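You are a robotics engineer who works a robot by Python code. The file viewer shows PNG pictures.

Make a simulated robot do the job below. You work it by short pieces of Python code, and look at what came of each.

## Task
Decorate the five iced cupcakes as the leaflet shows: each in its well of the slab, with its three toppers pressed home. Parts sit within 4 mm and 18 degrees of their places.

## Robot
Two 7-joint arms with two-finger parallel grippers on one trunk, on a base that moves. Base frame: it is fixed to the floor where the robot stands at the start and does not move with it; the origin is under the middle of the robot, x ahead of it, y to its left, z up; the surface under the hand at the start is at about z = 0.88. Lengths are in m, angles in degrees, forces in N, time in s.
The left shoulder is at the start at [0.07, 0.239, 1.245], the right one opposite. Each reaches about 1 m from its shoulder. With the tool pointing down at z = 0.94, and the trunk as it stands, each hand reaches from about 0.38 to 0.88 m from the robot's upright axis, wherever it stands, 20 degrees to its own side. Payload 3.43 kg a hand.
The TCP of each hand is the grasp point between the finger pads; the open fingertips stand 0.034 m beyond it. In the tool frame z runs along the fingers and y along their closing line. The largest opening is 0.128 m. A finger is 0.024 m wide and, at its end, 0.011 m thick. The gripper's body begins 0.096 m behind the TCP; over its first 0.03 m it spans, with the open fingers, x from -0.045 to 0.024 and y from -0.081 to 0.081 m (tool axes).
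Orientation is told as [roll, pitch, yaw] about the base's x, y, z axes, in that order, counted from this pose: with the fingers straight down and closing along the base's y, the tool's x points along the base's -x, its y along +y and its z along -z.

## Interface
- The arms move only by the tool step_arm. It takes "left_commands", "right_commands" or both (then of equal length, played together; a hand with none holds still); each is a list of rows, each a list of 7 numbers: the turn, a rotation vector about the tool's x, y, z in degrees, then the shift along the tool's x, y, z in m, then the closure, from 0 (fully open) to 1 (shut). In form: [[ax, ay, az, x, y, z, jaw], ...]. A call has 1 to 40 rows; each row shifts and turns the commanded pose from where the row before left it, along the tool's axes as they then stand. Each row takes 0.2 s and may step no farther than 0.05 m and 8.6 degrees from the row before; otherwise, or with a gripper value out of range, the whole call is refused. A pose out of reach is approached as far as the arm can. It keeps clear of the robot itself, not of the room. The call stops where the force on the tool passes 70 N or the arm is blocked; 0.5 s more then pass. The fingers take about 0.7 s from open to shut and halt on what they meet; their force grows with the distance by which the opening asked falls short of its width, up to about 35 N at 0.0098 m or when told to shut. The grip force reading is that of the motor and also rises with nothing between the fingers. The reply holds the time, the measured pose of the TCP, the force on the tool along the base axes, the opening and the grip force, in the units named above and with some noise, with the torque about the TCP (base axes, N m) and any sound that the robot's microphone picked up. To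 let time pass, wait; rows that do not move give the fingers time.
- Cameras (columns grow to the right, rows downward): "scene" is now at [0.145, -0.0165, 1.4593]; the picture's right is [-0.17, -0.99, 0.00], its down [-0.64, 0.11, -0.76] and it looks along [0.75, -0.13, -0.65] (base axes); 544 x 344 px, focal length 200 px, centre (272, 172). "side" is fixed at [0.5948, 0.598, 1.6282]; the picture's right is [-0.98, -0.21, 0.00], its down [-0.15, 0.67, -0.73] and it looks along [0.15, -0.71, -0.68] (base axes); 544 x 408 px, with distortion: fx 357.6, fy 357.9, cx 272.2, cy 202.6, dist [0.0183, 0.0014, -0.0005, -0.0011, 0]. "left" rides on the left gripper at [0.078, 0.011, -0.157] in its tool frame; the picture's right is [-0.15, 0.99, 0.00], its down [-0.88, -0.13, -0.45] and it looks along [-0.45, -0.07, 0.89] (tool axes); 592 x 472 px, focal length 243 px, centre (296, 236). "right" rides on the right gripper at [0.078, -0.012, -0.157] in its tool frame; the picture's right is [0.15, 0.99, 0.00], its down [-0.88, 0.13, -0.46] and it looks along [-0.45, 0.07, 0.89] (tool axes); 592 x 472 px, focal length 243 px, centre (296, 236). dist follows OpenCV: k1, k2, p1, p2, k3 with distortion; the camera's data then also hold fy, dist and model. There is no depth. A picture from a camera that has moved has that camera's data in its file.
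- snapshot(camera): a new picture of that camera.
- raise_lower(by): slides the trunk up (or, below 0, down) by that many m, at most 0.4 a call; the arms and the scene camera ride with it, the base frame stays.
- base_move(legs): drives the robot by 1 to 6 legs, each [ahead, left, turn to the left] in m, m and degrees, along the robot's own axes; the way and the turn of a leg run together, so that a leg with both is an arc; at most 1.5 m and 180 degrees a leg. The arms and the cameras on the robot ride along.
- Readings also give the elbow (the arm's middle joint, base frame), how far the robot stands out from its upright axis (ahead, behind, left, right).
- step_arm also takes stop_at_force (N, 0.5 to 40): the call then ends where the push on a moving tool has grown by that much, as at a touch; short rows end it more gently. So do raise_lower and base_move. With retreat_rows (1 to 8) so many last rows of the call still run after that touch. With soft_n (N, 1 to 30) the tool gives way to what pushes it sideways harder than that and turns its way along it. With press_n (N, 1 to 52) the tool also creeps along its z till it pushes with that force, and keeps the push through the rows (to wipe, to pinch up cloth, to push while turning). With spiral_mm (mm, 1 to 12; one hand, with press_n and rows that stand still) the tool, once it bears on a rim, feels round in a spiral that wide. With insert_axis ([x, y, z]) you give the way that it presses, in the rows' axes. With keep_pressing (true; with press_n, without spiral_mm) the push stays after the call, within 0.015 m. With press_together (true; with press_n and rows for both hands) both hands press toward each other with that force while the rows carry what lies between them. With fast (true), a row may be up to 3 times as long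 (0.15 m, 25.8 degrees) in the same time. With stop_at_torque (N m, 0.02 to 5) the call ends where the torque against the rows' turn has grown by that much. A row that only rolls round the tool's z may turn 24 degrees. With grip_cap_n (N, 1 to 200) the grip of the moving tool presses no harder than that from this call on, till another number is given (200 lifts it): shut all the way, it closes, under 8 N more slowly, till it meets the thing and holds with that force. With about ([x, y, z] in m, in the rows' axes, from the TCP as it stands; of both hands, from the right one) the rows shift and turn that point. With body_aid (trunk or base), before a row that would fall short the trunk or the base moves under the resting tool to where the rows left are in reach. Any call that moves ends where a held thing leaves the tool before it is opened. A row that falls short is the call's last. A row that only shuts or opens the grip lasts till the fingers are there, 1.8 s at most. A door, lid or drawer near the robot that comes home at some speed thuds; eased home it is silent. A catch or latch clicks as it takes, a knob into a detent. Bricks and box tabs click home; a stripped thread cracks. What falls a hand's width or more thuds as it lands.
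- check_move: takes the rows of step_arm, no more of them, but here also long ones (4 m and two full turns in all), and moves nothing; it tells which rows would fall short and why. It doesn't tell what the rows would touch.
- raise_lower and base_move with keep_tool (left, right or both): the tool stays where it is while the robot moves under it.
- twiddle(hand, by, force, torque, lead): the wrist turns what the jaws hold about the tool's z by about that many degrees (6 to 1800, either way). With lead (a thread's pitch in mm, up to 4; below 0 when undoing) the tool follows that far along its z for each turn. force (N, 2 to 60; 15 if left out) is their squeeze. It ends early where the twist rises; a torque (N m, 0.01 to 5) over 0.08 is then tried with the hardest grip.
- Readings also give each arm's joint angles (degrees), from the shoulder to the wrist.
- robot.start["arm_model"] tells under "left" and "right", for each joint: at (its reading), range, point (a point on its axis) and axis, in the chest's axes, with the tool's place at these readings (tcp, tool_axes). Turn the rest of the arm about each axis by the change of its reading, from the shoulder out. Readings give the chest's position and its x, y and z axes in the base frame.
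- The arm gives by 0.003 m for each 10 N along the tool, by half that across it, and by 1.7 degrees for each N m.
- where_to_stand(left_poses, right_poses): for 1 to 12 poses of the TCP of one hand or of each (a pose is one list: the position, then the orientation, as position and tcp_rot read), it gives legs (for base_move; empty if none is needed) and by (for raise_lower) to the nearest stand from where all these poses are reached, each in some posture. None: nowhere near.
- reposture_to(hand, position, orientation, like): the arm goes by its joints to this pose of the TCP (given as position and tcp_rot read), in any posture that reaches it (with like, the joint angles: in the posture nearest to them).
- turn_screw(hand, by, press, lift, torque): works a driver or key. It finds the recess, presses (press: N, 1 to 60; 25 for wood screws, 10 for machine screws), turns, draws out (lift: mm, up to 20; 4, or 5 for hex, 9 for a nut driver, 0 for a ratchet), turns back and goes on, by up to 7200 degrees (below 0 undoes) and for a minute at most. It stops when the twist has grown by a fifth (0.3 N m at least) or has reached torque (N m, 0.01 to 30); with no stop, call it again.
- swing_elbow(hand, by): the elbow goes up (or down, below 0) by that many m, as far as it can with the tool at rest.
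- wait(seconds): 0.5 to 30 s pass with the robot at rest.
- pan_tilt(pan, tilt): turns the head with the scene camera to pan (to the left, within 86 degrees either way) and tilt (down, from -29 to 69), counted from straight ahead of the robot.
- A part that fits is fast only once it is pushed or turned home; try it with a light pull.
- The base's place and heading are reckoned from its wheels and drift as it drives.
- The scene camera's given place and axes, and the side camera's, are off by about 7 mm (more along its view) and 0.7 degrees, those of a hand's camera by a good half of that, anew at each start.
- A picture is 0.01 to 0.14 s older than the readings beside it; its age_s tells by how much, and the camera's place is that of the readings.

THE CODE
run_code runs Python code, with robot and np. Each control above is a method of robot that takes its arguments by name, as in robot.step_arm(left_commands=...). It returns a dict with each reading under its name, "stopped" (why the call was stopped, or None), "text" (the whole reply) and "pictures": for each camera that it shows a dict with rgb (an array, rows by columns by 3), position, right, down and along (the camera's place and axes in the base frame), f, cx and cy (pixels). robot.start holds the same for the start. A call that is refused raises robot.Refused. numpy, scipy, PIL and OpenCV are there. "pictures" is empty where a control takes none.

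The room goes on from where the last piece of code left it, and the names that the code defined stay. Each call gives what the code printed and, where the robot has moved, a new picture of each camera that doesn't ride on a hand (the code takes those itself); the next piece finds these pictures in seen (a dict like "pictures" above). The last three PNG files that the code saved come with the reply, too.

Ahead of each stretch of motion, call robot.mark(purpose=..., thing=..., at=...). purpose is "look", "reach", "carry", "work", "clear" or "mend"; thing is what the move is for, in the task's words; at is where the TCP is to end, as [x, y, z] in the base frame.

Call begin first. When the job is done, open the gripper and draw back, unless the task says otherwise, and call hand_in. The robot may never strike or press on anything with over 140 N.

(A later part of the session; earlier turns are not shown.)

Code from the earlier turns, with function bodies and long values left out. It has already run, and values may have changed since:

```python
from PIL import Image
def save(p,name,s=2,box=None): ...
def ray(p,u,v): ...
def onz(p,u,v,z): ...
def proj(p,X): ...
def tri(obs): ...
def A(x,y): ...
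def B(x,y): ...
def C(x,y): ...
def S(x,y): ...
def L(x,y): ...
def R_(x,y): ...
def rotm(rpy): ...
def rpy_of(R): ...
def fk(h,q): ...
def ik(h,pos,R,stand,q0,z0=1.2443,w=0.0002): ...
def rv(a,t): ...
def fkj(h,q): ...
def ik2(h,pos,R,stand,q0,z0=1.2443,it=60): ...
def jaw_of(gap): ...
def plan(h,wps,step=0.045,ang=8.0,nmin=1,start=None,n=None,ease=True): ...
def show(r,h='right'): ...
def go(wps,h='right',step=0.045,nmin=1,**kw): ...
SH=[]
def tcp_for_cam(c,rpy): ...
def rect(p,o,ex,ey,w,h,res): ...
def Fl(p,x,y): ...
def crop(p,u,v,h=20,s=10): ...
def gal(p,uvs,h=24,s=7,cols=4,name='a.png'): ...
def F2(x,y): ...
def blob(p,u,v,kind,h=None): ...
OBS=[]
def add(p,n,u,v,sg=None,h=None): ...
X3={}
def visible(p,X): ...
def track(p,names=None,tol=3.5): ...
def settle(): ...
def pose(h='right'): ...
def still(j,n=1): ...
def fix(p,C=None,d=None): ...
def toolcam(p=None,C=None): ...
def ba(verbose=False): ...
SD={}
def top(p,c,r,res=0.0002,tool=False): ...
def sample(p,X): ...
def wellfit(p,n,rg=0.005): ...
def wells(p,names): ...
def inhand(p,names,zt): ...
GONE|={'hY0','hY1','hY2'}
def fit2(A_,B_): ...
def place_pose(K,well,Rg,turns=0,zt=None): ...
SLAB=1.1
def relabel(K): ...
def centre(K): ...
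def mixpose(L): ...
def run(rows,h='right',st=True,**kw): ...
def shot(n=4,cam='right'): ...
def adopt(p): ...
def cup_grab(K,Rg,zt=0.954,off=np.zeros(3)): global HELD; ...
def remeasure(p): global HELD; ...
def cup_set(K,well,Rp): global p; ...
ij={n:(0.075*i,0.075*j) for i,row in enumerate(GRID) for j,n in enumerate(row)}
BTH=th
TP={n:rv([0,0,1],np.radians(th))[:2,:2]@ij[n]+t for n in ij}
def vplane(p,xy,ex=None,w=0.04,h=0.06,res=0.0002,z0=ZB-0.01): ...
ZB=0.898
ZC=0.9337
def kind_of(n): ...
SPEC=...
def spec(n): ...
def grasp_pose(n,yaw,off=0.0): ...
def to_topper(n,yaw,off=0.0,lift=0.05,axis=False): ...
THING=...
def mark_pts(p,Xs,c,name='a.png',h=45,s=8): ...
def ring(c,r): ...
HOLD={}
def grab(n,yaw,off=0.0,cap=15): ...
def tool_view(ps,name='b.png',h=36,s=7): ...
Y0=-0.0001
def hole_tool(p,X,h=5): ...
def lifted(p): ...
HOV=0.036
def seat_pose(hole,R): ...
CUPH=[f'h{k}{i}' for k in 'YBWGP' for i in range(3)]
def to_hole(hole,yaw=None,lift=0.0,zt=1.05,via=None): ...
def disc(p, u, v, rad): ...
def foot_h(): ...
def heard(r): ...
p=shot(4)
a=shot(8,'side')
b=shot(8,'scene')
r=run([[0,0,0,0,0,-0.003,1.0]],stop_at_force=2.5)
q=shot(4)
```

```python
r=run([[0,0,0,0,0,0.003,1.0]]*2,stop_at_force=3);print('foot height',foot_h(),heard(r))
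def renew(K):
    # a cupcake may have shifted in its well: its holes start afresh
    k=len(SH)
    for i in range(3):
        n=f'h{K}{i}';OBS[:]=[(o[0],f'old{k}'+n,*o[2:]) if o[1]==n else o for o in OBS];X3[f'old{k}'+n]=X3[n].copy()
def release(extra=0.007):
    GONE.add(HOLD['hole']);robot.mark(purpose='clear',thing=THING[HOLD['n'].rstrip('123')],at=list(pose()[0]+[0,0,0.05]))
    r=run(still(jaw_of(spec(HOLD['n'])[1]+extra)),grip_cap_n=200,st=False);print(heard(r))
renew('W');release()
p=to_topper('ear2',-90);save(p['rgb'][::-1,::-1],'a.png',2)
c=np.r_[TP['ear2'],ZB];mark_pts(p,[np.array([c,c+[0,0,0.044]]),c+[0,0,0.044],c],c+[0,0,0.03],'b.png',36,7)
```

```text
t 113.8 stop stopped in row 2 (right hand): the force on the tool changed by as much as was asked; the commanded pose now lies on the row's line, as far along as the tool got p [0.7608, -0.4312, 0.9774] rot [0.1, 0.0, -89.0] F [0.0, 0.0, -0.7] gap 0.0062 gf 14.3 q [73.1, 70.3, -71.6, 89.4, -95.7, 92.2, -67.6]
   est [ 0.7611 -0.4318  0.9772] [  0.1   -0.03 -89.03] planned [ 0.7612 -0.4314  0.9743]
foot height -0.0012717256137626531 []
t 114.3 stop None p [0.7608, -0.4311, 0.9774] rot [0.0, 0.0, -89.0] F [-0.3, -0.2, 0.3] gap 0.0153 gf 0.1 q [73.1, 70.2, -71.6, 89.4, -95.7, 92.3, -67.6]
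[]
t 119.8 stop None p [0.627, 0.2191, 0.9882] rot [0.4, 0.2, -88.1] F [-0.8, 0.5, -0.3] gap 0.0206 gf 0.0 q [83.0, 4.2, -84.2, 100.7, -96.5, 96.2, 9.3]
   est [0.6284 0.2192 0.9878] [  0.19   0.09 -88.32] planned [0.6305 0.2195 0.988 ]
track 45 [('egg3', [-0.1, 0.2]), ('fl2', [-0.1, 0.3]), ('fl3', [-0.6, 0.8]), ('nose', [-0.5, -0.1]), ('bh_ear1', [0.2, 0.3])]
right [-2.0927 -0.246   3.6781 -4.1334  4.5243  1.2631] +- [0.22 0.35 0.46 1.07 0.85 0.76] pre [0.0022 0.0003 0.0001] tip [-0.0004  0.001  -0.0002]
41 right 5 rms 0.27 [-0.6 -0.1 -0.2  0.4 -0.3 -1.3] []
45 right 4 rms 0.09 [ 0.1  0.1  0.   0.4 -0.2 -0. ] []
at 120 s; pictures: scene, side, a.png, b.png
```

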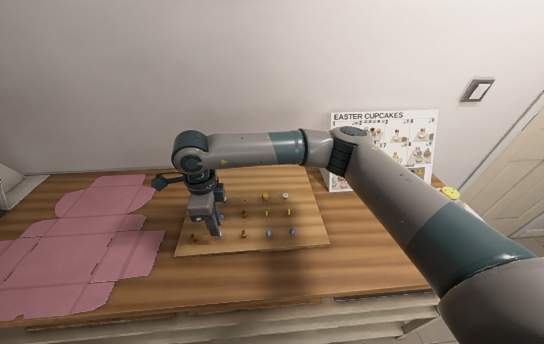

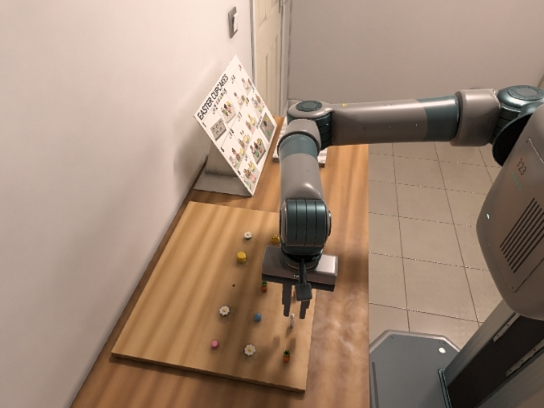

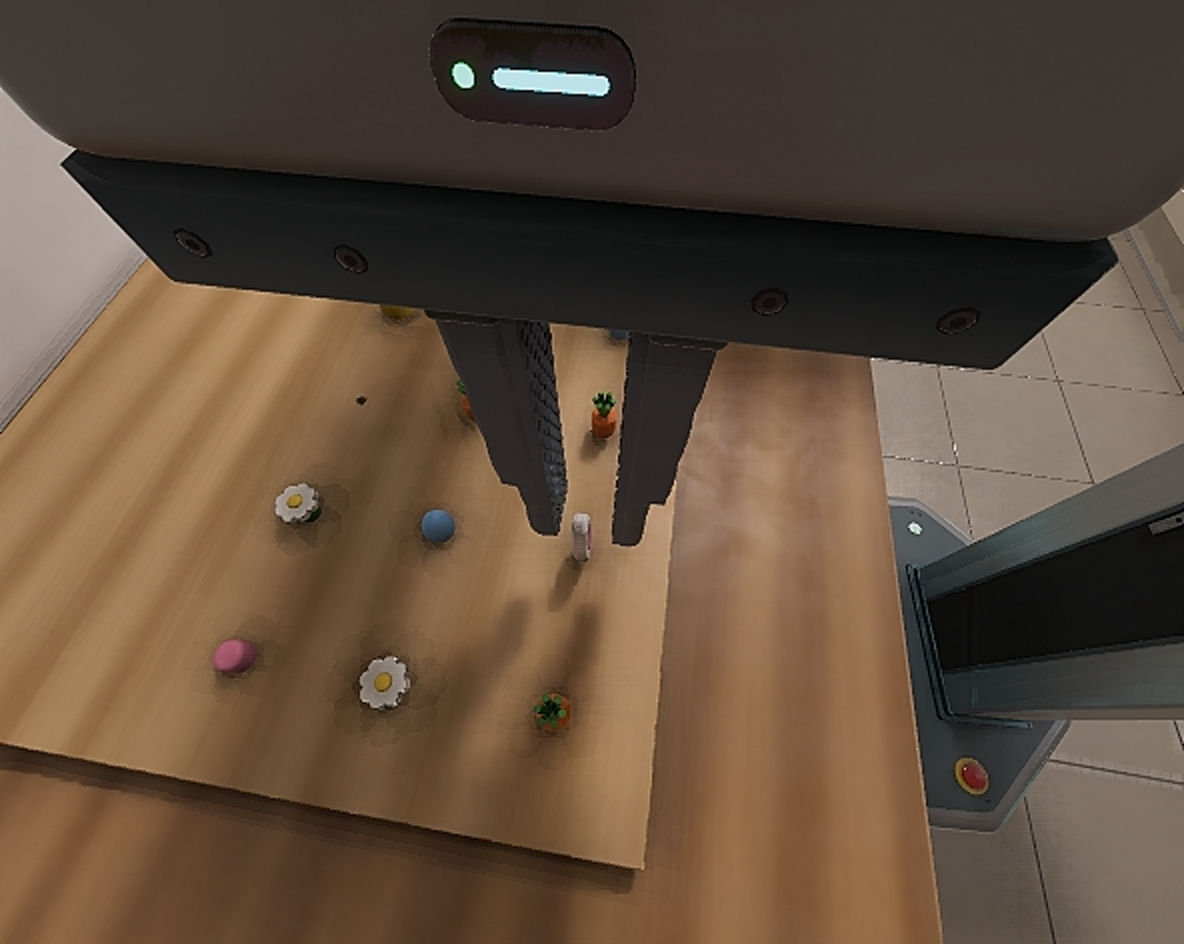

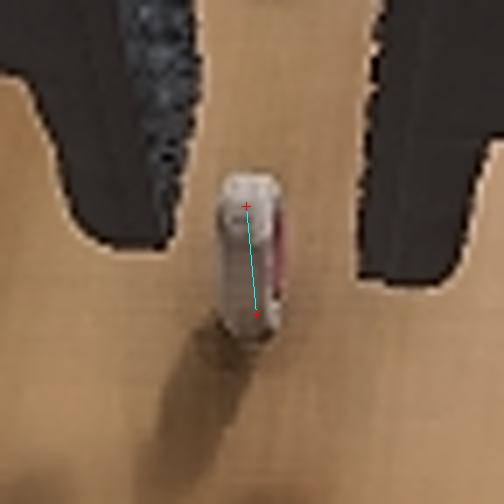

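```python
def cur(p):
    q=dict(p);q['tcp'],q['R']=pose();q['id']='cur';return q
def locate(p,hole):
    """the target hole in the frame of the hand's present pose estimate"""
    q=cur(p);f=fix(q);K=hole[1];res={}
    for i in range(3):
        n=f'h{K}{i}'
        if n in GONE: continue
        X=np.r_[X3[n][:2],ZC];uv=proj(f,X)[0];dep=(X-f['position'])@f['along']
        s,u,v=disc(q,*uv,0.00295*243.2/dep);W_=onz(f,u,v,ZC);print('  ',n,'score',round(s,2),'shift mm',((W_-X)*1e3).round(2)[:2])
        if s>0.5: res[n]=(s,W_-X)
    if not res: return None
    d=sum((s**4)*(2 if n==hole else 1)*e for n,(s,e) in res.items())/sum((s**4)*(2 if n==hole else 1) for n,(s,e) in res.items())
    return np.r_[X3[hole][:2],ZC]+d
def to_hole(hole,lift=0.03,zt=1.05,hov_h=HOV,dyaw=0):
    p0,R_m=pose();R=rotm([0,0,rpy_of(HOLD['Rg'])[2]+SLAB-BTH+dyaw]);HOLD['Rp']=R;HOLD['hole']=hole
    s=seat_pose(hole,R);hov=s+[0,0,hov_h];up_=p0+[0,0,lift]
    a=up_+(hov-up_)*0.13;a[2]=max(up_[2]+0.03,1.015);b=up_+(hov-up_)*0.6;b[2]=zt;c=up_+(hov-up_)*0.95;c[2]=max(zt-0.005,hov[2]+0.015)
    rows=plan('right',[(p0+[0,0,0.018],None,None),(up_,None,None),(a,None,None),(b,R,None),(c,R,None),(hov,R,None)])
    # draw the pin straight out in a row of its own
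    rows=[[0,0,0,0,0,-0.016,1.0]]+plan('right',[(up_+[0,0,0.01],None,None),(a,None,None),(b,R,None),(c,R,None),(hov,R,None)],start=(p0-R_m[:,2]*0.016,R_m))
    t=robot.check_move(right_commands=rows)['text'];assert 'every row' in t,t
    robot.mark(purpose='carry',thing=THING[HOLD['n'].rstrip('123')],at=list(s));r=run(rows);print(heard(r))
    X3['bh_'+HOLD['n']]=np.r_[TP[HOLD['n']],ZB]
    p=shot(5);HOLD['hover']=p;HOLD['X']=locate(p,hole);T,R_m=pose()
    if HOLD['X'] is not None: print('hole in tool',R_m.T@(HOLD['X']-T)*1e3,'foot',HOLD['foot']*1e3)
    save(p['rgb'][::-1,::-1],'a.png',2)
    A_=mark_pts(cur(p),[HOLD['X'] if HOLD['X'] is not None else X3[hole]],X3[hole],None,36,7)
    tool_view([HOLD['pre'],HOLD['shut']],'b.png');save(np.hstack([np.array(Image.open('b.png')),A_]),'b.png',1);return p
def insert(force=5):
    R=HOLD['Rp'];s=HOLD['X']-R@HOLD['foot'];robot.mark(purpose='work',thing=THING[HOLD['n'].rstrip('123')],at=list(s))
    h=foot_h();rows=plan('right',[(s+[0,0,0.019],R,None)],n=2,ease=False)
    rows+=[[0,0,0,0,0,0.004,1.0]]*7
    r=run(rows,stop_at_force=force);print('foot height',round(foot_h()*1e3,1),heard(r))
    p=shot(4);HOLD['in']=p;tool_view([HOLD['hover'],p],'c.png');return any('snap' in x for x in heard(r)) and abs(foot_h()+0.001)<0.003
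r=grab('ear2',-90,off=-0.002);assert 0.005<r['right_finger_gap']<0.008
p=to_hole('hW2',zt=1.06)
```

```text
t 120.8 stop None p [0.6302, 0.2214, 0.9434] rot [-0.4, -0.5, -88.5] F [0.2, 0.7, -0.3] gap 0.0206 gf 0.0 q [79.6, 3.9, -87.2, 98.5, -99.7, 93.8, 8.0]
   est [0.6302 0.2213 0.9424] [ -0.22  -0.25 -88.55] planned [0.6305 0.2215 0.942 ]
track 46 [('egg3', [1.0, -0.3]), ('fl2', [1.4, -0.0]), ('fl3', [1.1, -0.5]), ('nose', [1.3, -0.6]), ('bh_ear1', [1.2, 0.5])]
right [-2.1104 -0.242   3.7581 -4.1071  4.5604  1.5049] +- [0.22 0.35 0.45 1.06 0.84 0.74] pre [0.0021 0.0003 0.0001] tip [-0.0004  0.001  -0.0002]
45 right 5 rms 0.07 [ 0.1  0.2  0.1  0.6 -0.4 -0.1] []
46 right 5 rms 0.09 [-0.4 -0.3 -0.2 -0.3  0.8 -0.6] []
foot in tool [-0.9638  1.1975 44.5505]
t 121.8 stop None p [0.6302, 0.2216, 0.9423] rot [-0.2, -0.3, -88.7] F [1.1, 0.0, 1.0] gap 0.006 gf 29.7 q [79.7, 3.9, -87.2, 98.5, -99.9, 93.7, 8.0]
   est [0.6299 0.2208 0.942 ] [ -0.35  -0.44 -88.6 ] planned [0.6296 0.2208 0.9425]
t 127.1 stop None p [0.76, -0.4098, 1.0113] rot [0.0, 0.3, -89.1] F [-0.1, -0.1, 0.2] gap 0.0061 gf 14.4 q [81.6, 69.9, -77.5, 91.6, -92.6, 94.5, -64.2]
   est [ 0.7605 -0.4101  1.0128] [ -0.03   0.13 -88.99] planned [ 0.7604 -0.4097  1.0143]
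[]
   hW0 score 0.97 shift mm [-0.28  0.6 ]
   hW2 score 0.95 shift mm [-0.34  1.41]
hole in tool [ 0.3654 -0.4707 79.0515] foot [-0.9638 -0.1    44.5505]
at 127 s; pictures: scene, side, a.png, b.png
```

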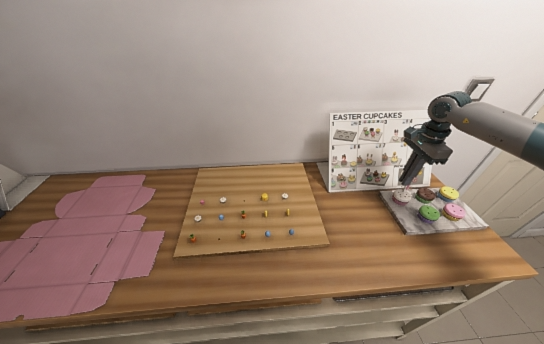

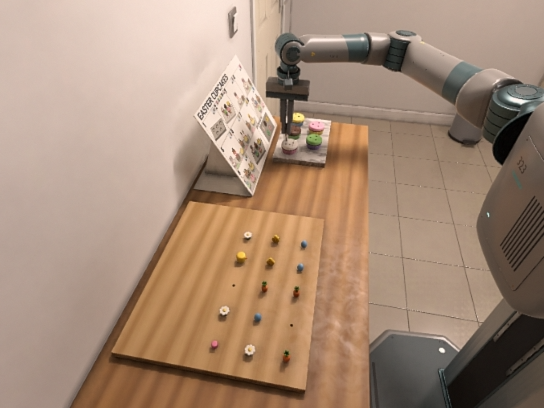

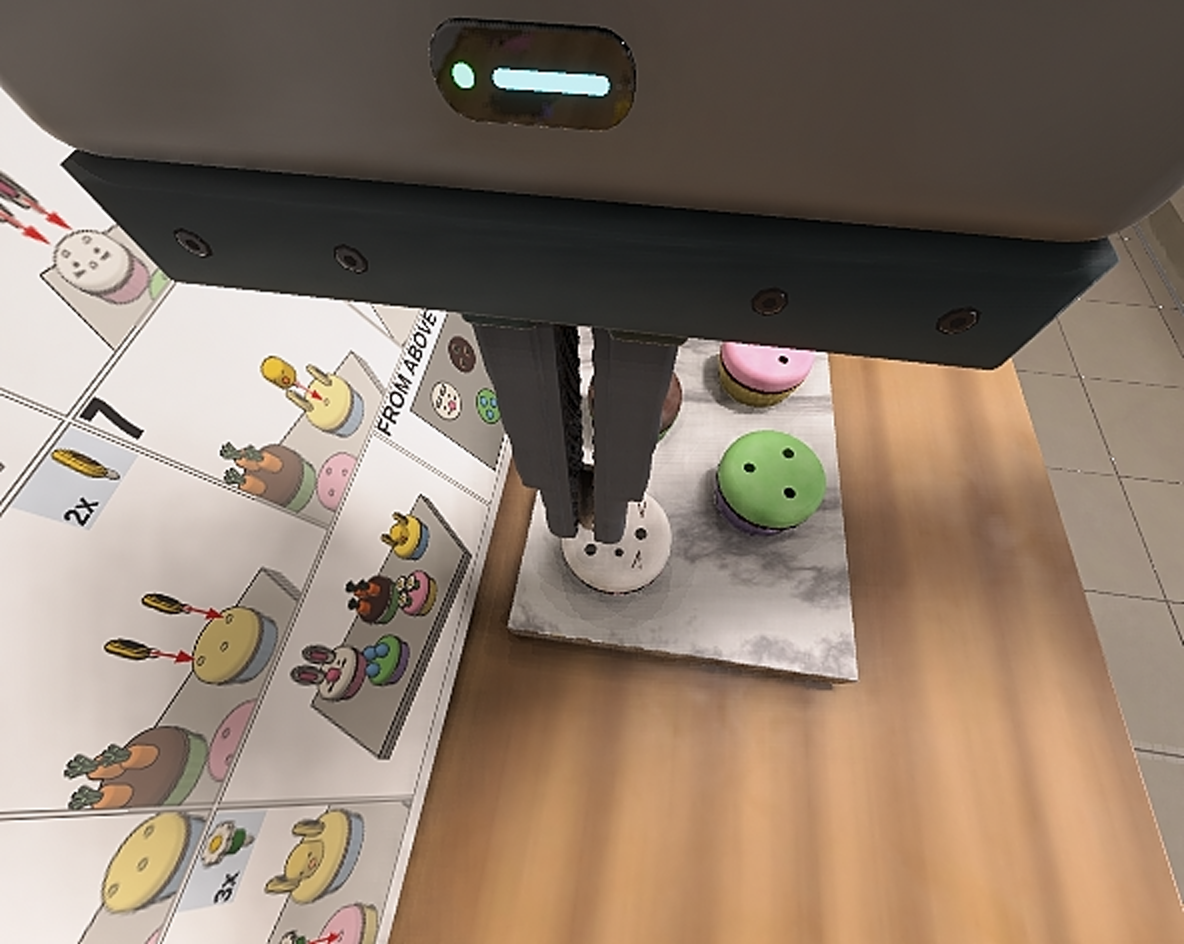

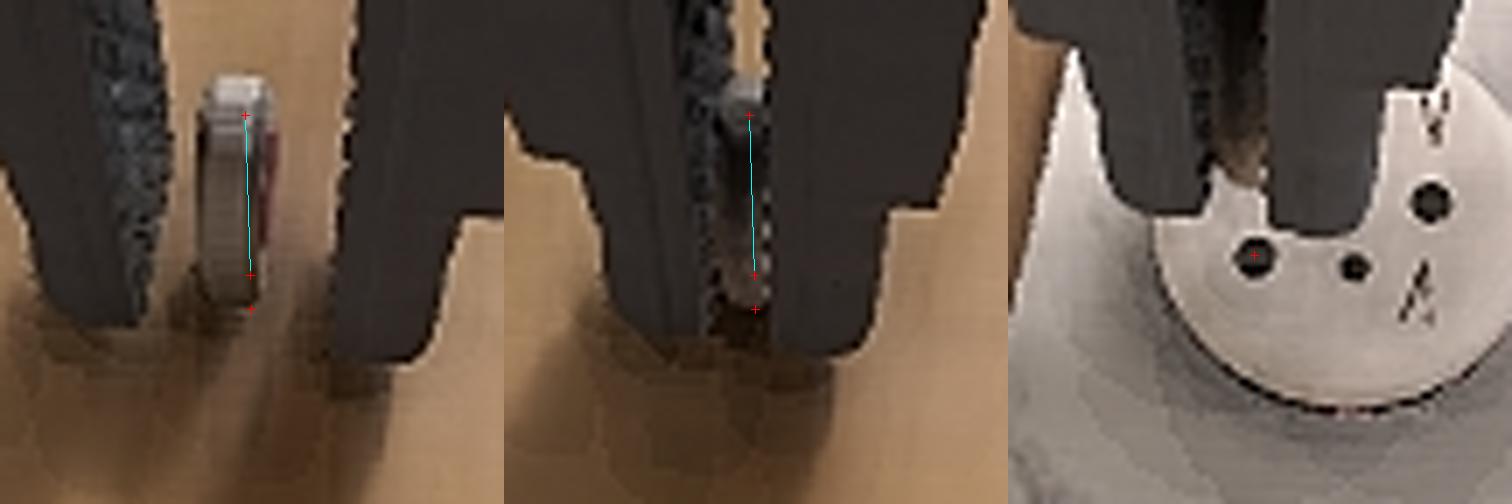

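```python
HOLD['foot'][0]=-0.0018
ok=insert();print(ok)
save(HOLD['in']['rgb'][::-1,::-1],'a.png',2)
```

```text
t 129.6 stop stopped in row 9 (right hand): the force on the tool changed by as much as was asked; the commanded pose now lies on the row's line, as far along as the tool got p [0.7609, -0.4069, 0.976] rot [0.0, 0.2, -89.1] F [0.7, -0.8, 0.5] gap 0.0061 gf 14.8 q [78.2, 69.7, -78.2, 92.0, -94.0, 90.7, -63.7]
   est [ 0.7604 -0.4075  0.9764] [ -0.03   0.12 -89.05] planned [ 0.7601 -0.4078  0.9693]
foot height -1.9 ['heard: snap']
True
at 130 s; pictures: scene, side, c.png, a.png
```

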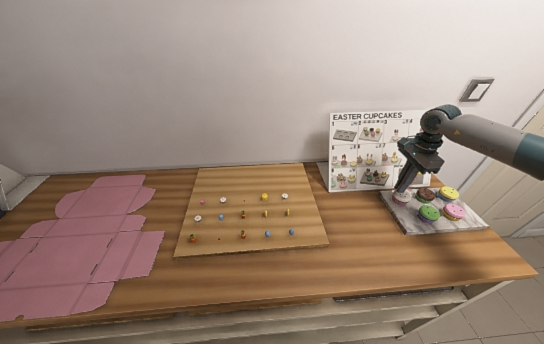

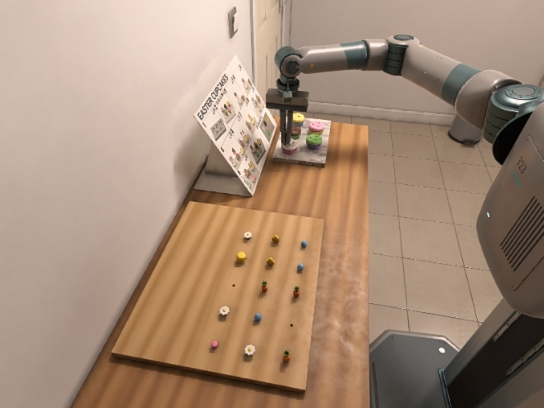

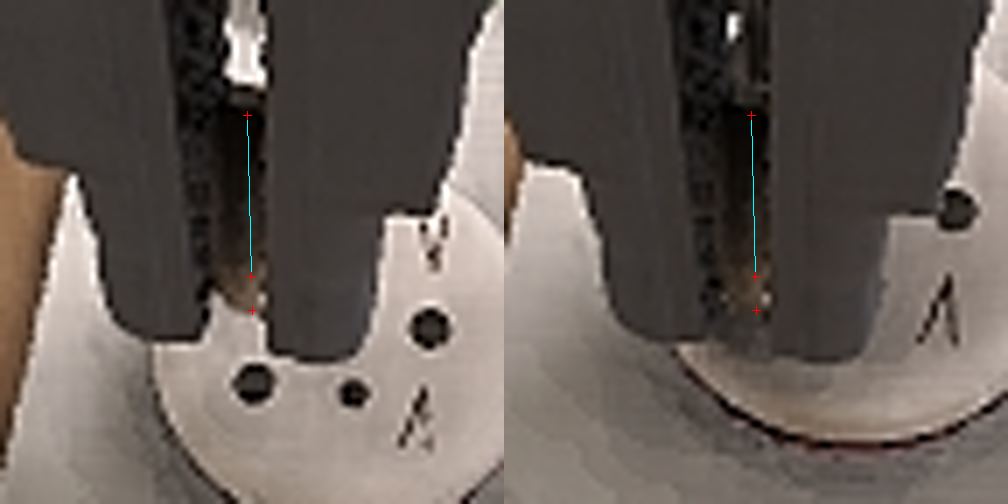

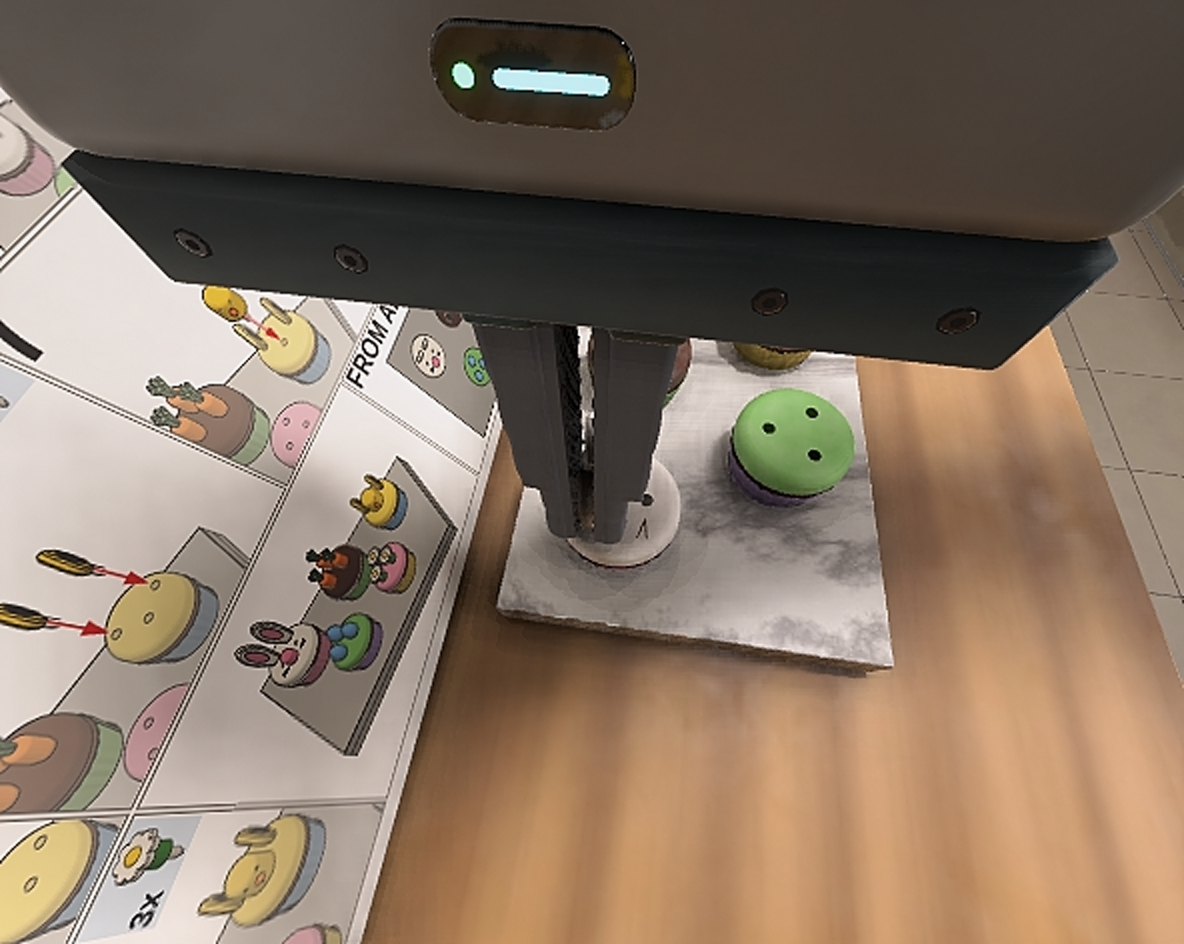

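```python
ZB=0.8993
SPEC.update(ear=(0.043,0.008,0.010),nose=(0.012,0.013,0.003),car=(0.032,0.014,0.004),wing=(0.025,0.007,0.005),head=(0.021,0.023,0.012),egg=(0.020,0.016,0.003),fl=(0.016,0.021,0.004))
def ov(p,n):
    c=np.r_[TP[n],ZB];H,w,ft=spec(n);k=n.rstrip('123')
    rings={'nose':[(0.0,.0065),(.012,.0065)],'car':[(0,.005),(.015,.007)],'head':[(.003,.0115),(.019,.0115)],'egg':[(.0095,.008)],'fl':[(.0135,.0105)]}.get(k,[])
    return mark_pts(p,[np.array([c,c+[0,0,H]]),c+[0,0,H],c]+[ring(c+[0,0,z],r) for z,r in rings],c+[0,0,H/2],None,30,8)
release()
p=to_topper('nose',0,lift=0.055);save(p['rgb'][::-1,::-1],'a.png',2);save(ov(p,'nose'),'b.png',1)
```

```text
t 130.1 stop None p [0.7609, -0.4065, 0.976] rot [0.0, 0.2, -89.1] F [0.2, -0.5, -0.2] gap 0.0153 gf 0.0 q [78.2, 69.7, -78.2, 92.0, -94.0, 90.7, -63.7]
[]
t 135.9 stop None p [0.7752, 0.2984, 0.9577] rot [0.1, -0.3, 1.5] F [0.7, -1.2, 0.3] gap 0.0251 gf 0.0 q [83.6, -10.2, -85.9, 55.8, -98.5, 90.4, -110.3]
   est [0.7769 0.2983 0.9577] [ 0.03 -0.15  1.47] planned [0.7785 0.2983 0.9573]
track 50 [('egg3', [0.5, -0.5]), ('fl2', [0.5, -0.5]), ('fl3', [0.1, -0.5]), ('nose', [0.2, -0.6]), ('bh_ear1', [0.5, -0.3])]
right [-2.1018 -0.2154  3.7144 -4.0868  4.4373  1.3215] +- [0.21 0.34 0.45 1.05 0.82 0.72] pre [0.0021 0.0003 0.0001] tip [-0.0004  0.001  -0.0003]
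46 right 5 rms 0.1 [-0.4 -0.3 -0.2 -0.2  1.1 -0.4] []
50 right 5 rms 0.08 [ 0.2 -0.1  0.2 -0.5 -0.2  0.1] []
at 136 s; pictures: scene, side, a.png, b.png
```

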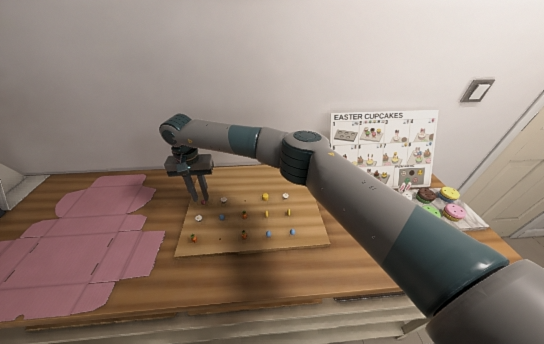

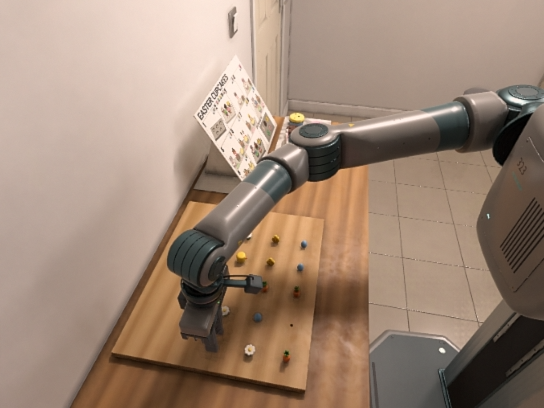

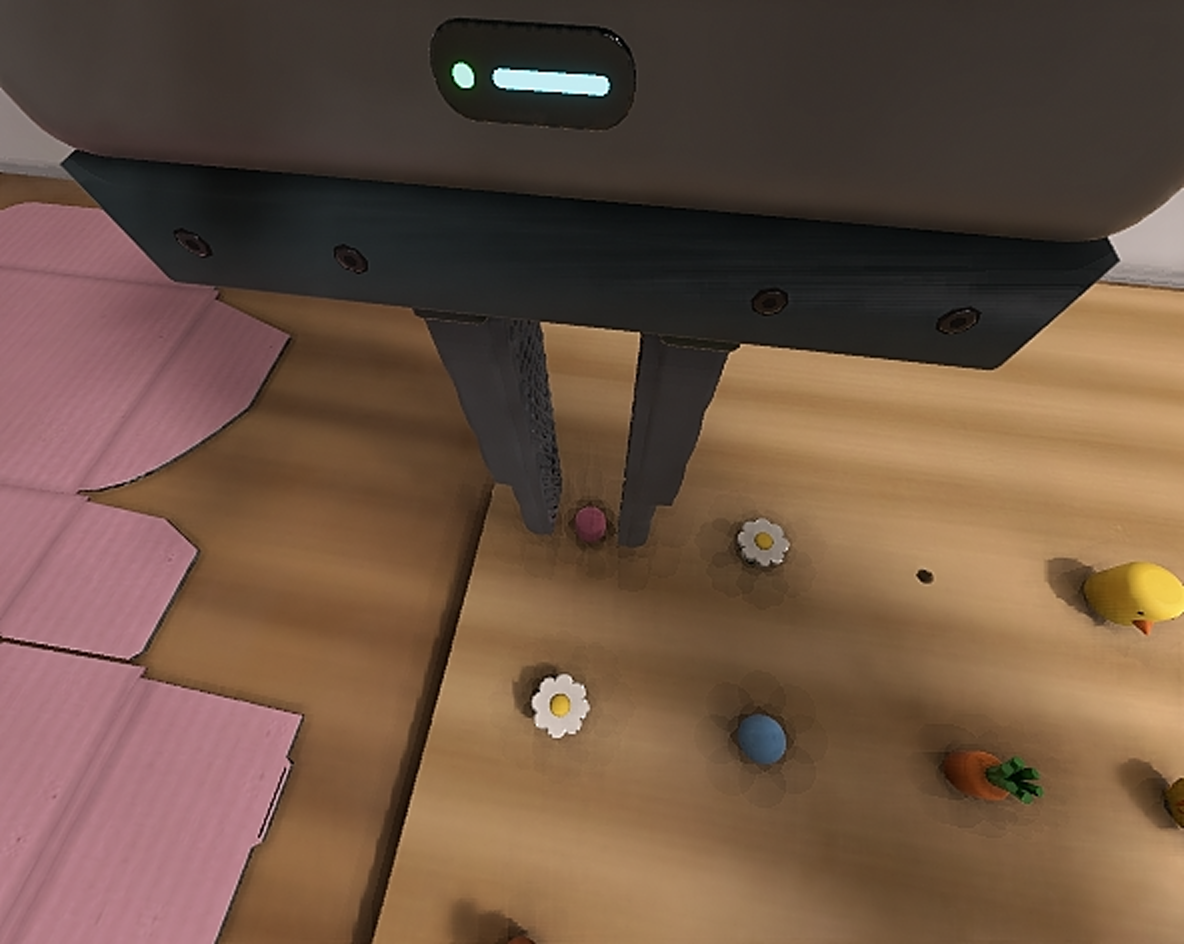

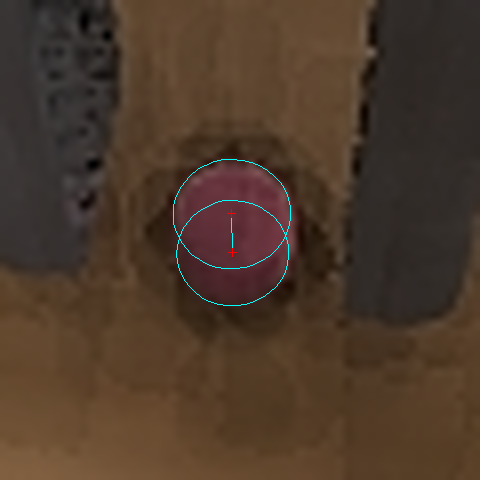

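```python
def regrid():
    kn=[n for n in ij if n in X3 and n in SD and kind_of(n)];A_=[ij[n] for n in kn];B_=[X3[n] for n in kn]
    for n in ij:
        if 'bh_'+n in SD and SD['bh_'+n][:2].max()<0.0006: A_.append(ij[n]);B_.append(X3['bh_'+n])
    t,th,e=fit2(A_,B_)
    for n in ij: TP[n]=rv([0,0,1],np.radians(th))[:2,:2]@ij[n]+t
    print('grid',t,round(th,2),round(e,5))
def grab(n,yaw,off=0.0,cap=15):
    regrid();g,R=grasp_pose(n,yaw,off);GONE.add(n)
    robot.mark(purpose='reach',thing=THING[n.rstrip('123')],at=list(g))
    go([(g,R,None)],nmin=3)
    p=shot(4);track(p,tol=5);ba();adopt(p);regrid();T,R=pose()
    HOLD.update(n=n,foot=R.T@(np.r_[TP[n],ZB]-T),Rg=R,pre=p);print('foot in tool',HOLD['foot']*1e3)
    k=kind_of(n)
    if k:
        zt=T[2]-X3[n][2];b=blob(p,*proj(fix(p),X3[n])[0],k,{'fl':7,'egg':13,'nose':12}[k])
        if b: d=onz(toolcam(p),b[0],b[1],zt);print('direct',d*1e3);HOLD['zt']=zt
    r=run(still(1.0),grip_cap_n=cap);q=shot(4);HOLD['shut']=q;HOLD['foot'][1]=Y0
    if k:
        b2=blob(q,b[0],b[1],k,{'fl':7,'egg':13,'nose':12}[k])
        if b2: print('direct, shut',onz(toolcam(q),b2[0],b2[1],zt)*1e3)
    return r
r=grab('nose',0,off=-0.002);assert 0.009<r['right_finger_gap']<0.015
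p=to_hole('hW0',zt=1.05)
```

```text
grid [ 0.6361 -0.0056] 1.46 0.00022
t 136.9 stop None p [0.7765, 0.2992, 0.937] rot [-0.1, -0.1, 1.3] F [-0.7, -0.2, -0.1] gap 0.0251 gf 0.1 q [82.0, -10.7, -86.9, 54.4, -99.3, 88.9, -111.1]
   est [0.7768 0.2987 0.9365] [-0.05 -0.05  1.41] planned [0.7764 0.2982 0.9363]
track 51 [('egg3', [1.5, 0.5]), ('fl2', [1.1, 0.5]), ('fl3', [1.2, 0.7]), ('bh_ear1', [1.1, 0.5])]
right [-2.1263 -0.268   3.6568 -4.0559  4.4352  1.3532] +- [0.21 0.34 0.45 1.05 0.8  0.71] pre [0.0021 0.0003 0.0002] tip [-0.0004  0.0011 -0.0001]
50 right 5 rms 0.08 [ 0.3  0.1  0.2 -0.3 -0.3  0.2] []
51 right 4 rms 0.09 [-0.2 -0.6  0.  -0.4  0.3  0.4] []
grid [ 0.6361 -0.0055] 1.45 0.00021
foot in tool [-1.3218 -0.3331 37.347 ]
direct [-1.2317 -0.2535 30.5843]
t 138.5 stop None p [0.7771, 0.2985, 0.9367] rot [-0.1, 0.1, 1.3] F [0.9, 0.2, 0.6] gap 0.0117 gf 13.5 q [82.0, -10.6, -86.8, 54.3, -99.1, 88.9, -111.3]
   est [0.777  0.2984 0.9367] [-0.08  0.    1.37] planned [0.777  0.2986 0.9366]
direct, shut [-1.243  -0.2866 30.5843]
t 144.0 stop None p [0.7376, -0.4215, 1.0066] rot [-0.1, 0.1, 1.3] F [0.1, 0.4, 0.0] gap 0.0117 gf 13.9 q [79.6, 73.3, -76.7, 95.1, -92.6, 93.5, -154.6]
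   est [ 0.7364 -0.4217  1.0069] [-0.02  0.05  1.23] planned [ 0.7352 -0.422   1.007 ]
[]
   hW0 score 0.93 shift mm [-1.03  1.21]
hole in tool [ 0.809   0.8025 73.2144] foot [-1.3218 -0.1    37.347 ]
at 144 s; pictures: scene, side, a.png, b.png
```

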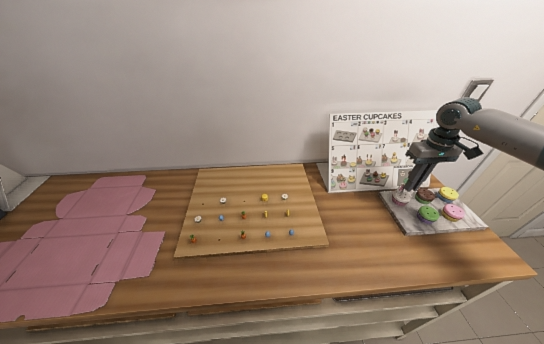

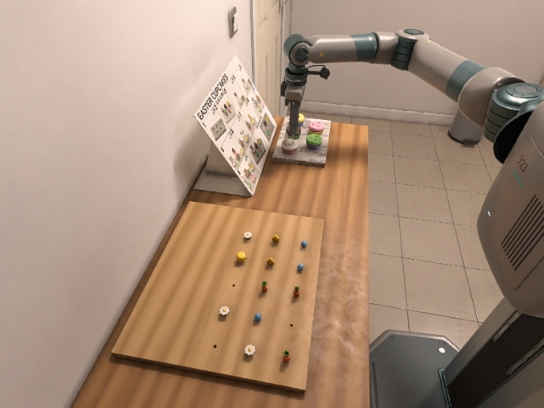

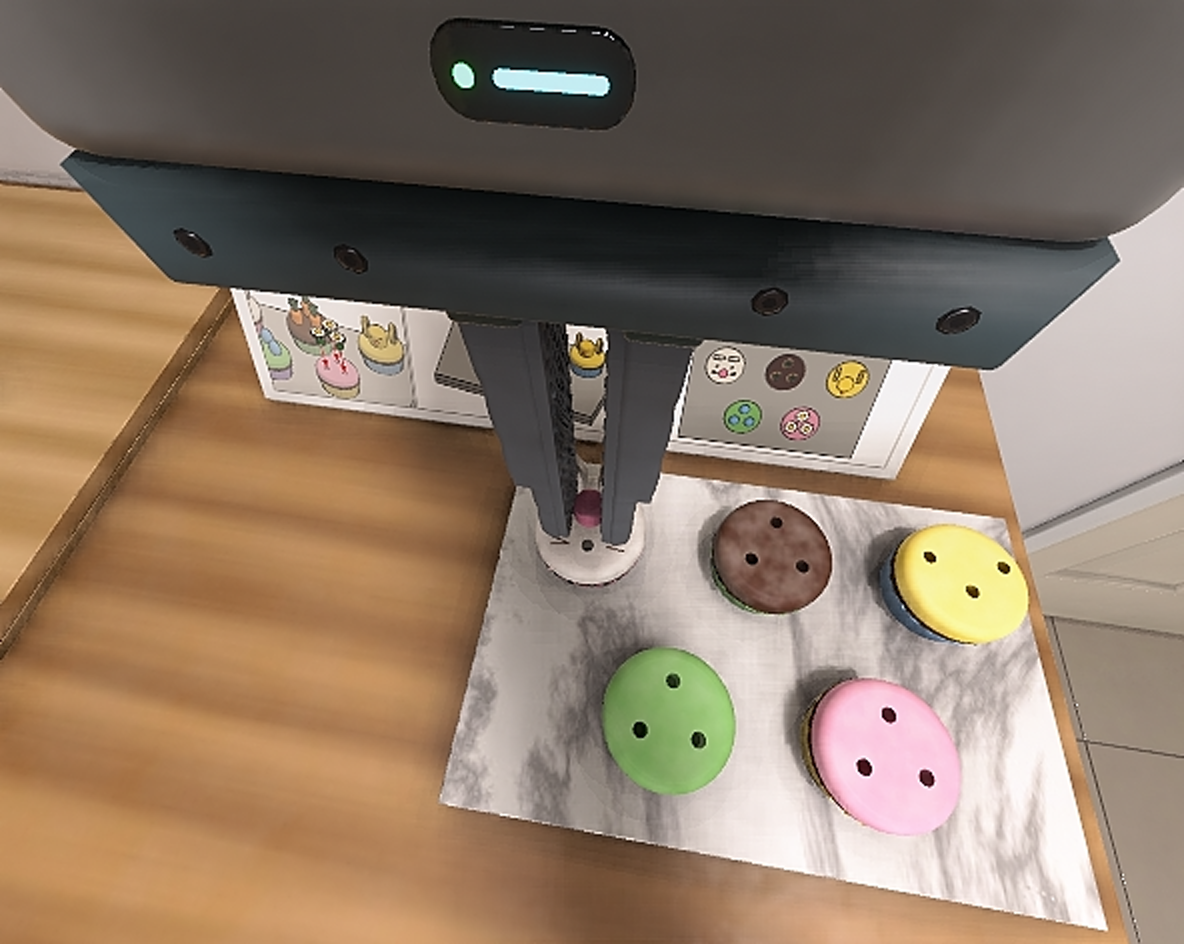

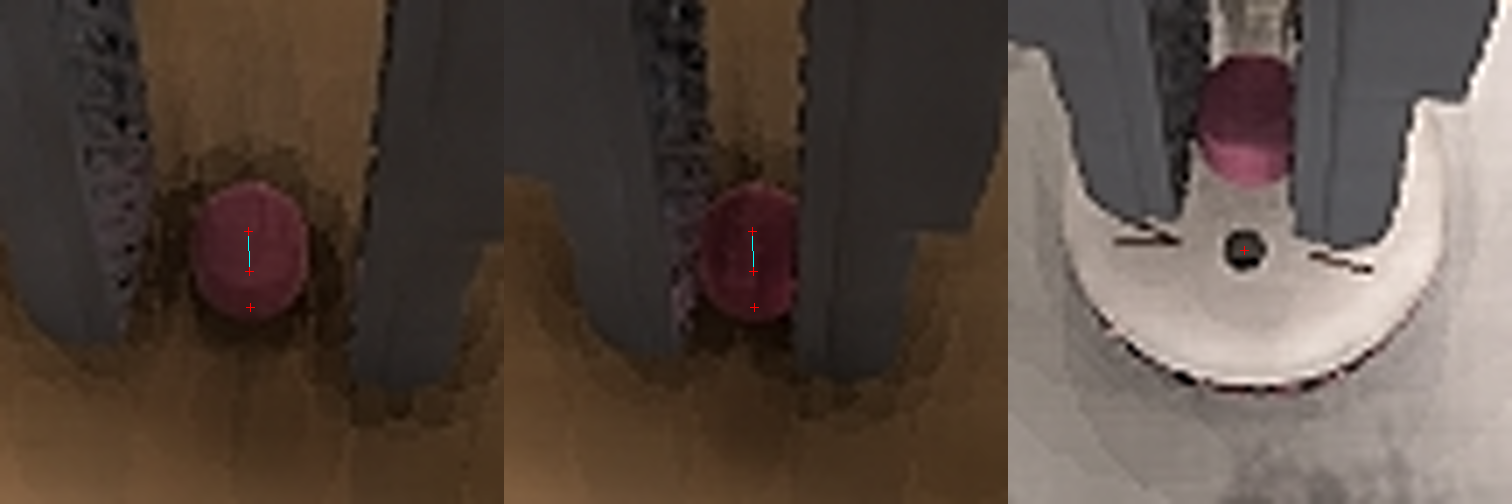

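```python
hp=p
ok=insert();print(ok);assert ok
track(hp,[n for n in CUPH if n[1]!='W'],tol=5)
release()
p=to_topper('car1',-30,lift=0.06);save(p['rgb'][::-1,::-1],'a.png',2);save(ov(p,'car1'),'b.png',1)
for K in 'BYGP': print(K,centre(K),[X3[f'h{K}{i}'][2].round(4) for i in range(3)])
```

```text
t 146.5 stop stopped in row 9 (right hand): the force on the tool changed by as much as was asked; the commanded pose now lies on the row's line, as far along as the tool got p [0.7351, -0.4215, 0.9729] rot [0.0, 0.1, 0.9] F [-0.1, 0.4, 0.0] gap 0.0117 gf 13.3 q [76.1, 73.2, -77.6, 95.3, -94.0, 89.5, -153.8]
   est [ 0.7351 -0.4215  0.9728] [-0.02  0.14  0.86] planned [ 0.7342 -0.4208  0.962 ]
foot height 1.8 ['heard: snap']
True
track 53 [('hY0', [0.6, 0.5]), ('hY1', [2.9, -0.2]), ('hY2', [2.8, -0.1]), ('hB0', [0.9, 0.5]), ('hB1', [0.8, 0.4]), ('hB2', [0.8, 0.4]), ('hG0', [1.0, -0.2]), ('hG1', [1.0, -0.3]), ('hG2', [0.9, -0.2]), ('hP0', [0.5, 0.3]), ('hP1', [2.4, 2.1]), ('hP2', [0.5, 0.4])]
t 147.0 stop None p [0.7353, -0.421, 0.9728] rot [0.0, 0.1, 0.9] F [0.4, -0.1, -0.2] gap 0.02 gf 0.2 q [76.1, 73.2, -77.6, 95.3, -94.0, 89.6, -153.8]
[]
t 151.9 stop None p [0.6317, 0.1448, 0.9776] rot [0.1, -0.1, -28.5] F [0.3, -0.2, 0.1] gap 0.0269 gf 0.0 q [80.4, 14.1, -83.0, 109.8, -97.7, 97.2, -51.5]
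   est [0.632  0.1445 0.9773] [  0.07  -0.06 -28.54] planned [0.6323 0.1446 0.9773]
track 55 [('egg1', [-0.0, -0.1]), ('egg2', [0.2, -0.4]), ('egg3', [-0.2, -0.3]), ('fl2', [-0.2, -0.3]), ('fl3', [-0.4, -0.4]), ('bh_ear2', [-0.0, 0.3]), ('bh_nose', [-0.7, -0.8])]
right [-2.1653 -0.2716  3.4671 -4.174   4.3767  1.4261] +- [0.2  0.33 0.44 1.02 0.78 0.7 ] pre [0.0021 0.0003 0.0004] tip [-0.0004  0.0011 -0.0002]
53 right 11 rms 0.09 [ 0.1 -0.6 -0.2 -0.3 -0.  -0.8] []
55 right 5 rms 0.09 [ 0.1 -0.   0.2  0.4 -0.5  0. ] []
B (array([ 0.7503, -0.5118]), np.float64(0.9232794095521758), np.float64(0.00019958043997725383)) [np.float64(0.9336), np.float64(0.9335), np.float64(0.9335)]
Y (array([ 0.7517, -0.6007]), np.float64(1.5201527369919157), np.float64(0.00027954976054822556)) [np.float64(0.934), np.float64(0.9338), np.float64(0.9344)]
G (array([ 0.6695, -0.4684]), np.float64(0.8386748828641664), np.float64(7.400609984292705e-05)) [np.float64(0.9332), np.float64(0.9332), np.float64(0.9333)]
P (array([ 0.6716, -0.5584]), np.float64(0.5553868928158338), np.float64(0.00021288995992141402)) [np.float64(0.9324), np.float64(0.9326), np.float64(0.9329)]
at 152 s; pictures: scene, side, c.png, a.png, b.png
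```

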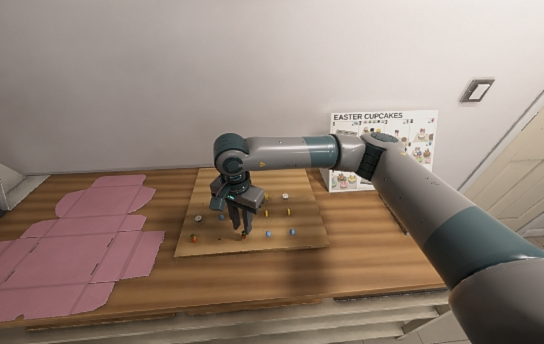

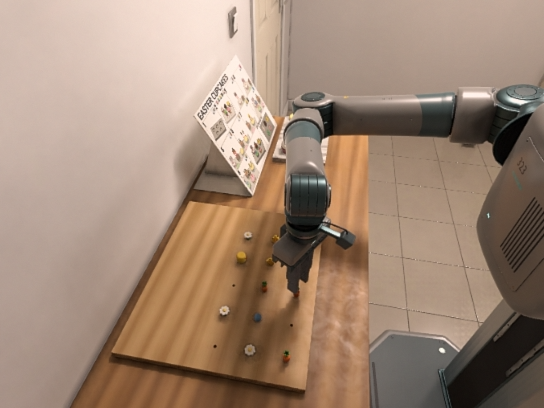

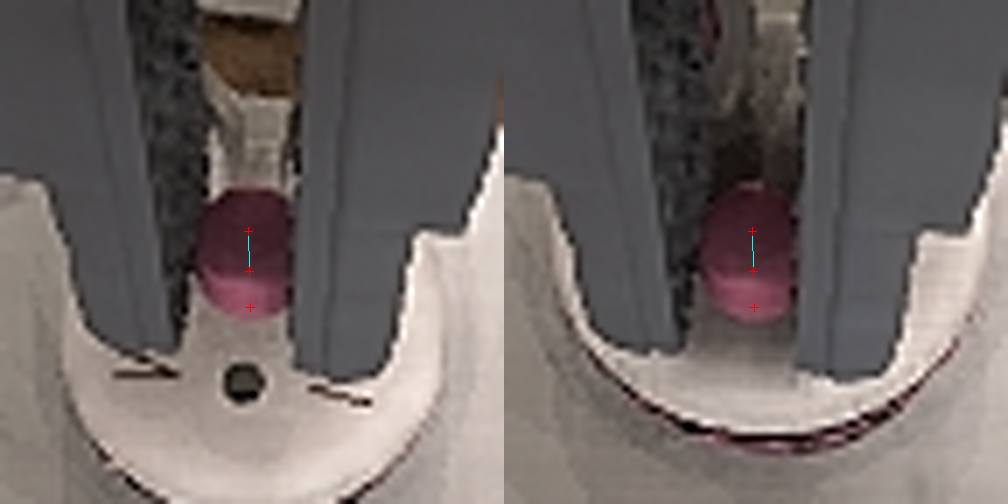

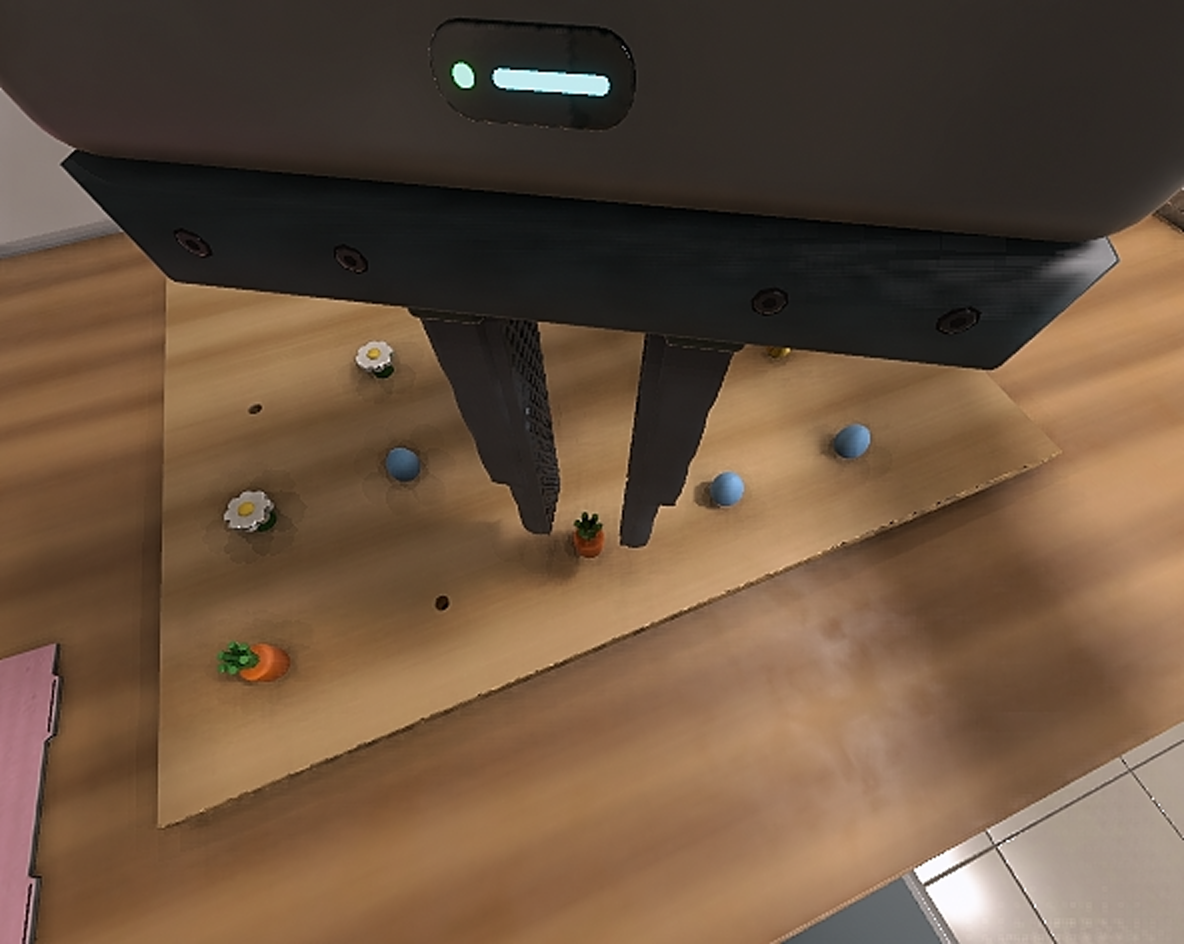

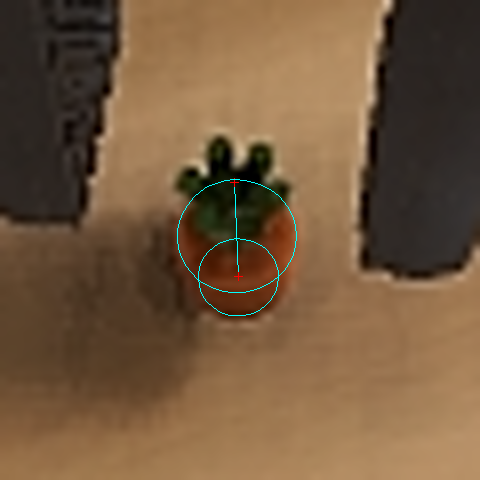

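```python
r=grab('car1',-30,off=0.0);assert 0.009<r['right_finger_gap']<0.016
p=to_hole('hB0',zt=1.055)
def tri_nose(p):
    X=np.r_[X3['hW0'][:2],ZC+0.0071];uv=proj(fix(cur(p)),X)[0];b=blob(p,*uv,'nose',13);print('nose px',b,'pred',uv)
tri_nose(p)
```

```text
grid [ 0.636  -0.0054] 1.44 0.00019
t 153.0 stop None p [0.6297, 0.1451, 0.9375] rot [0.0, 0.4, -28.5] F [0.0, -0.3, 0.1] gap 0.0269 gf 0.0 q [77.2, 14.2, -85.6, 108.5, -101.2, 94.9, -52.8]
   est [0.6316 0.1449 0.937 ] [ -0.04   0.19 -28.53] planned [0.6322 0.1446 0.9373]
track 56 [('egg1', [-0.0, -0.7]), ('egg2', [0.2, -0.9]), ('egg3', [0.3, -0.5]), ('fl3', [0.7, -0.6]), ('bh_ear2', [0.5, -0.4]), ('bh_nose', [0.1, -0.9])]
right [-2.1979 -0.2334  3.464  -4.069   4.4385  1.492 ] +- [0.2  0.33 0.44 1.01 0.77 0.68] pre [0.002  0.0002 0.0004] tip [-0.0004  0.0011 -0.0002]
55 right 7 rms 0.07 [ 0.   0.   0.3  0.6 -0.4 -0. ] []
56 right 6 rms 0.07 [ 0.4 -0.3  0.  -0.6 -0.2  0.2] []
grid [ 0.6359 -0.0054] 1.44 0.00018
foot in tool [-0.982   0.1114 37.39  ]
t 154.0 stop None p [0.6297, 0.1454, 0.9377] rot [-0.2, 0.1, -28.5] F [-0.6, 0.4, -1.2] gap 0.0133 gf 14.7 q [77.3, 14.1, -85.6, 108.5, -101.3, 95.0, -52.7]
   est [0.6309 0.1452 0.937 ] [ -0.16   0.19 -28.51] planned [0.6315 0.1449 0.9367]
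t 159.3 stop None p [0.763, -0.5129, 1.0063] rot [-0.1, 0.0, -28.7] F [-0.1, -0.5, 0.3] gap 0.0131 gf 13.8 q [78.0, 72.6, -73.5, 78.6, -94.6, 94.1, -140.4]
   est [ 0.7631 -0.5122  1.0066] [ -0.04  -0.02 -28.8 ] planned [ 0.7631 -0.5111  1.0071]
[]
   hB0 score 0.41 shift mm [-0.28  0.41]
   hB1 score 0.75 shift mm [-0.19  0.56]
   hB2 score 0.76 shift mm [-0.47  0.4 ]
hole in tool [ 0.073   1.1339 72.9401] foot [-0.982 -0.1   37.39 ]
nose px (np.float64(387.0195335088676), np.float64(138.94322433930455), np.float64(598.8834037392317)) pred [386.7403 138.8019]
at 159 s; pictures: scene, side, a.png, b.png
```

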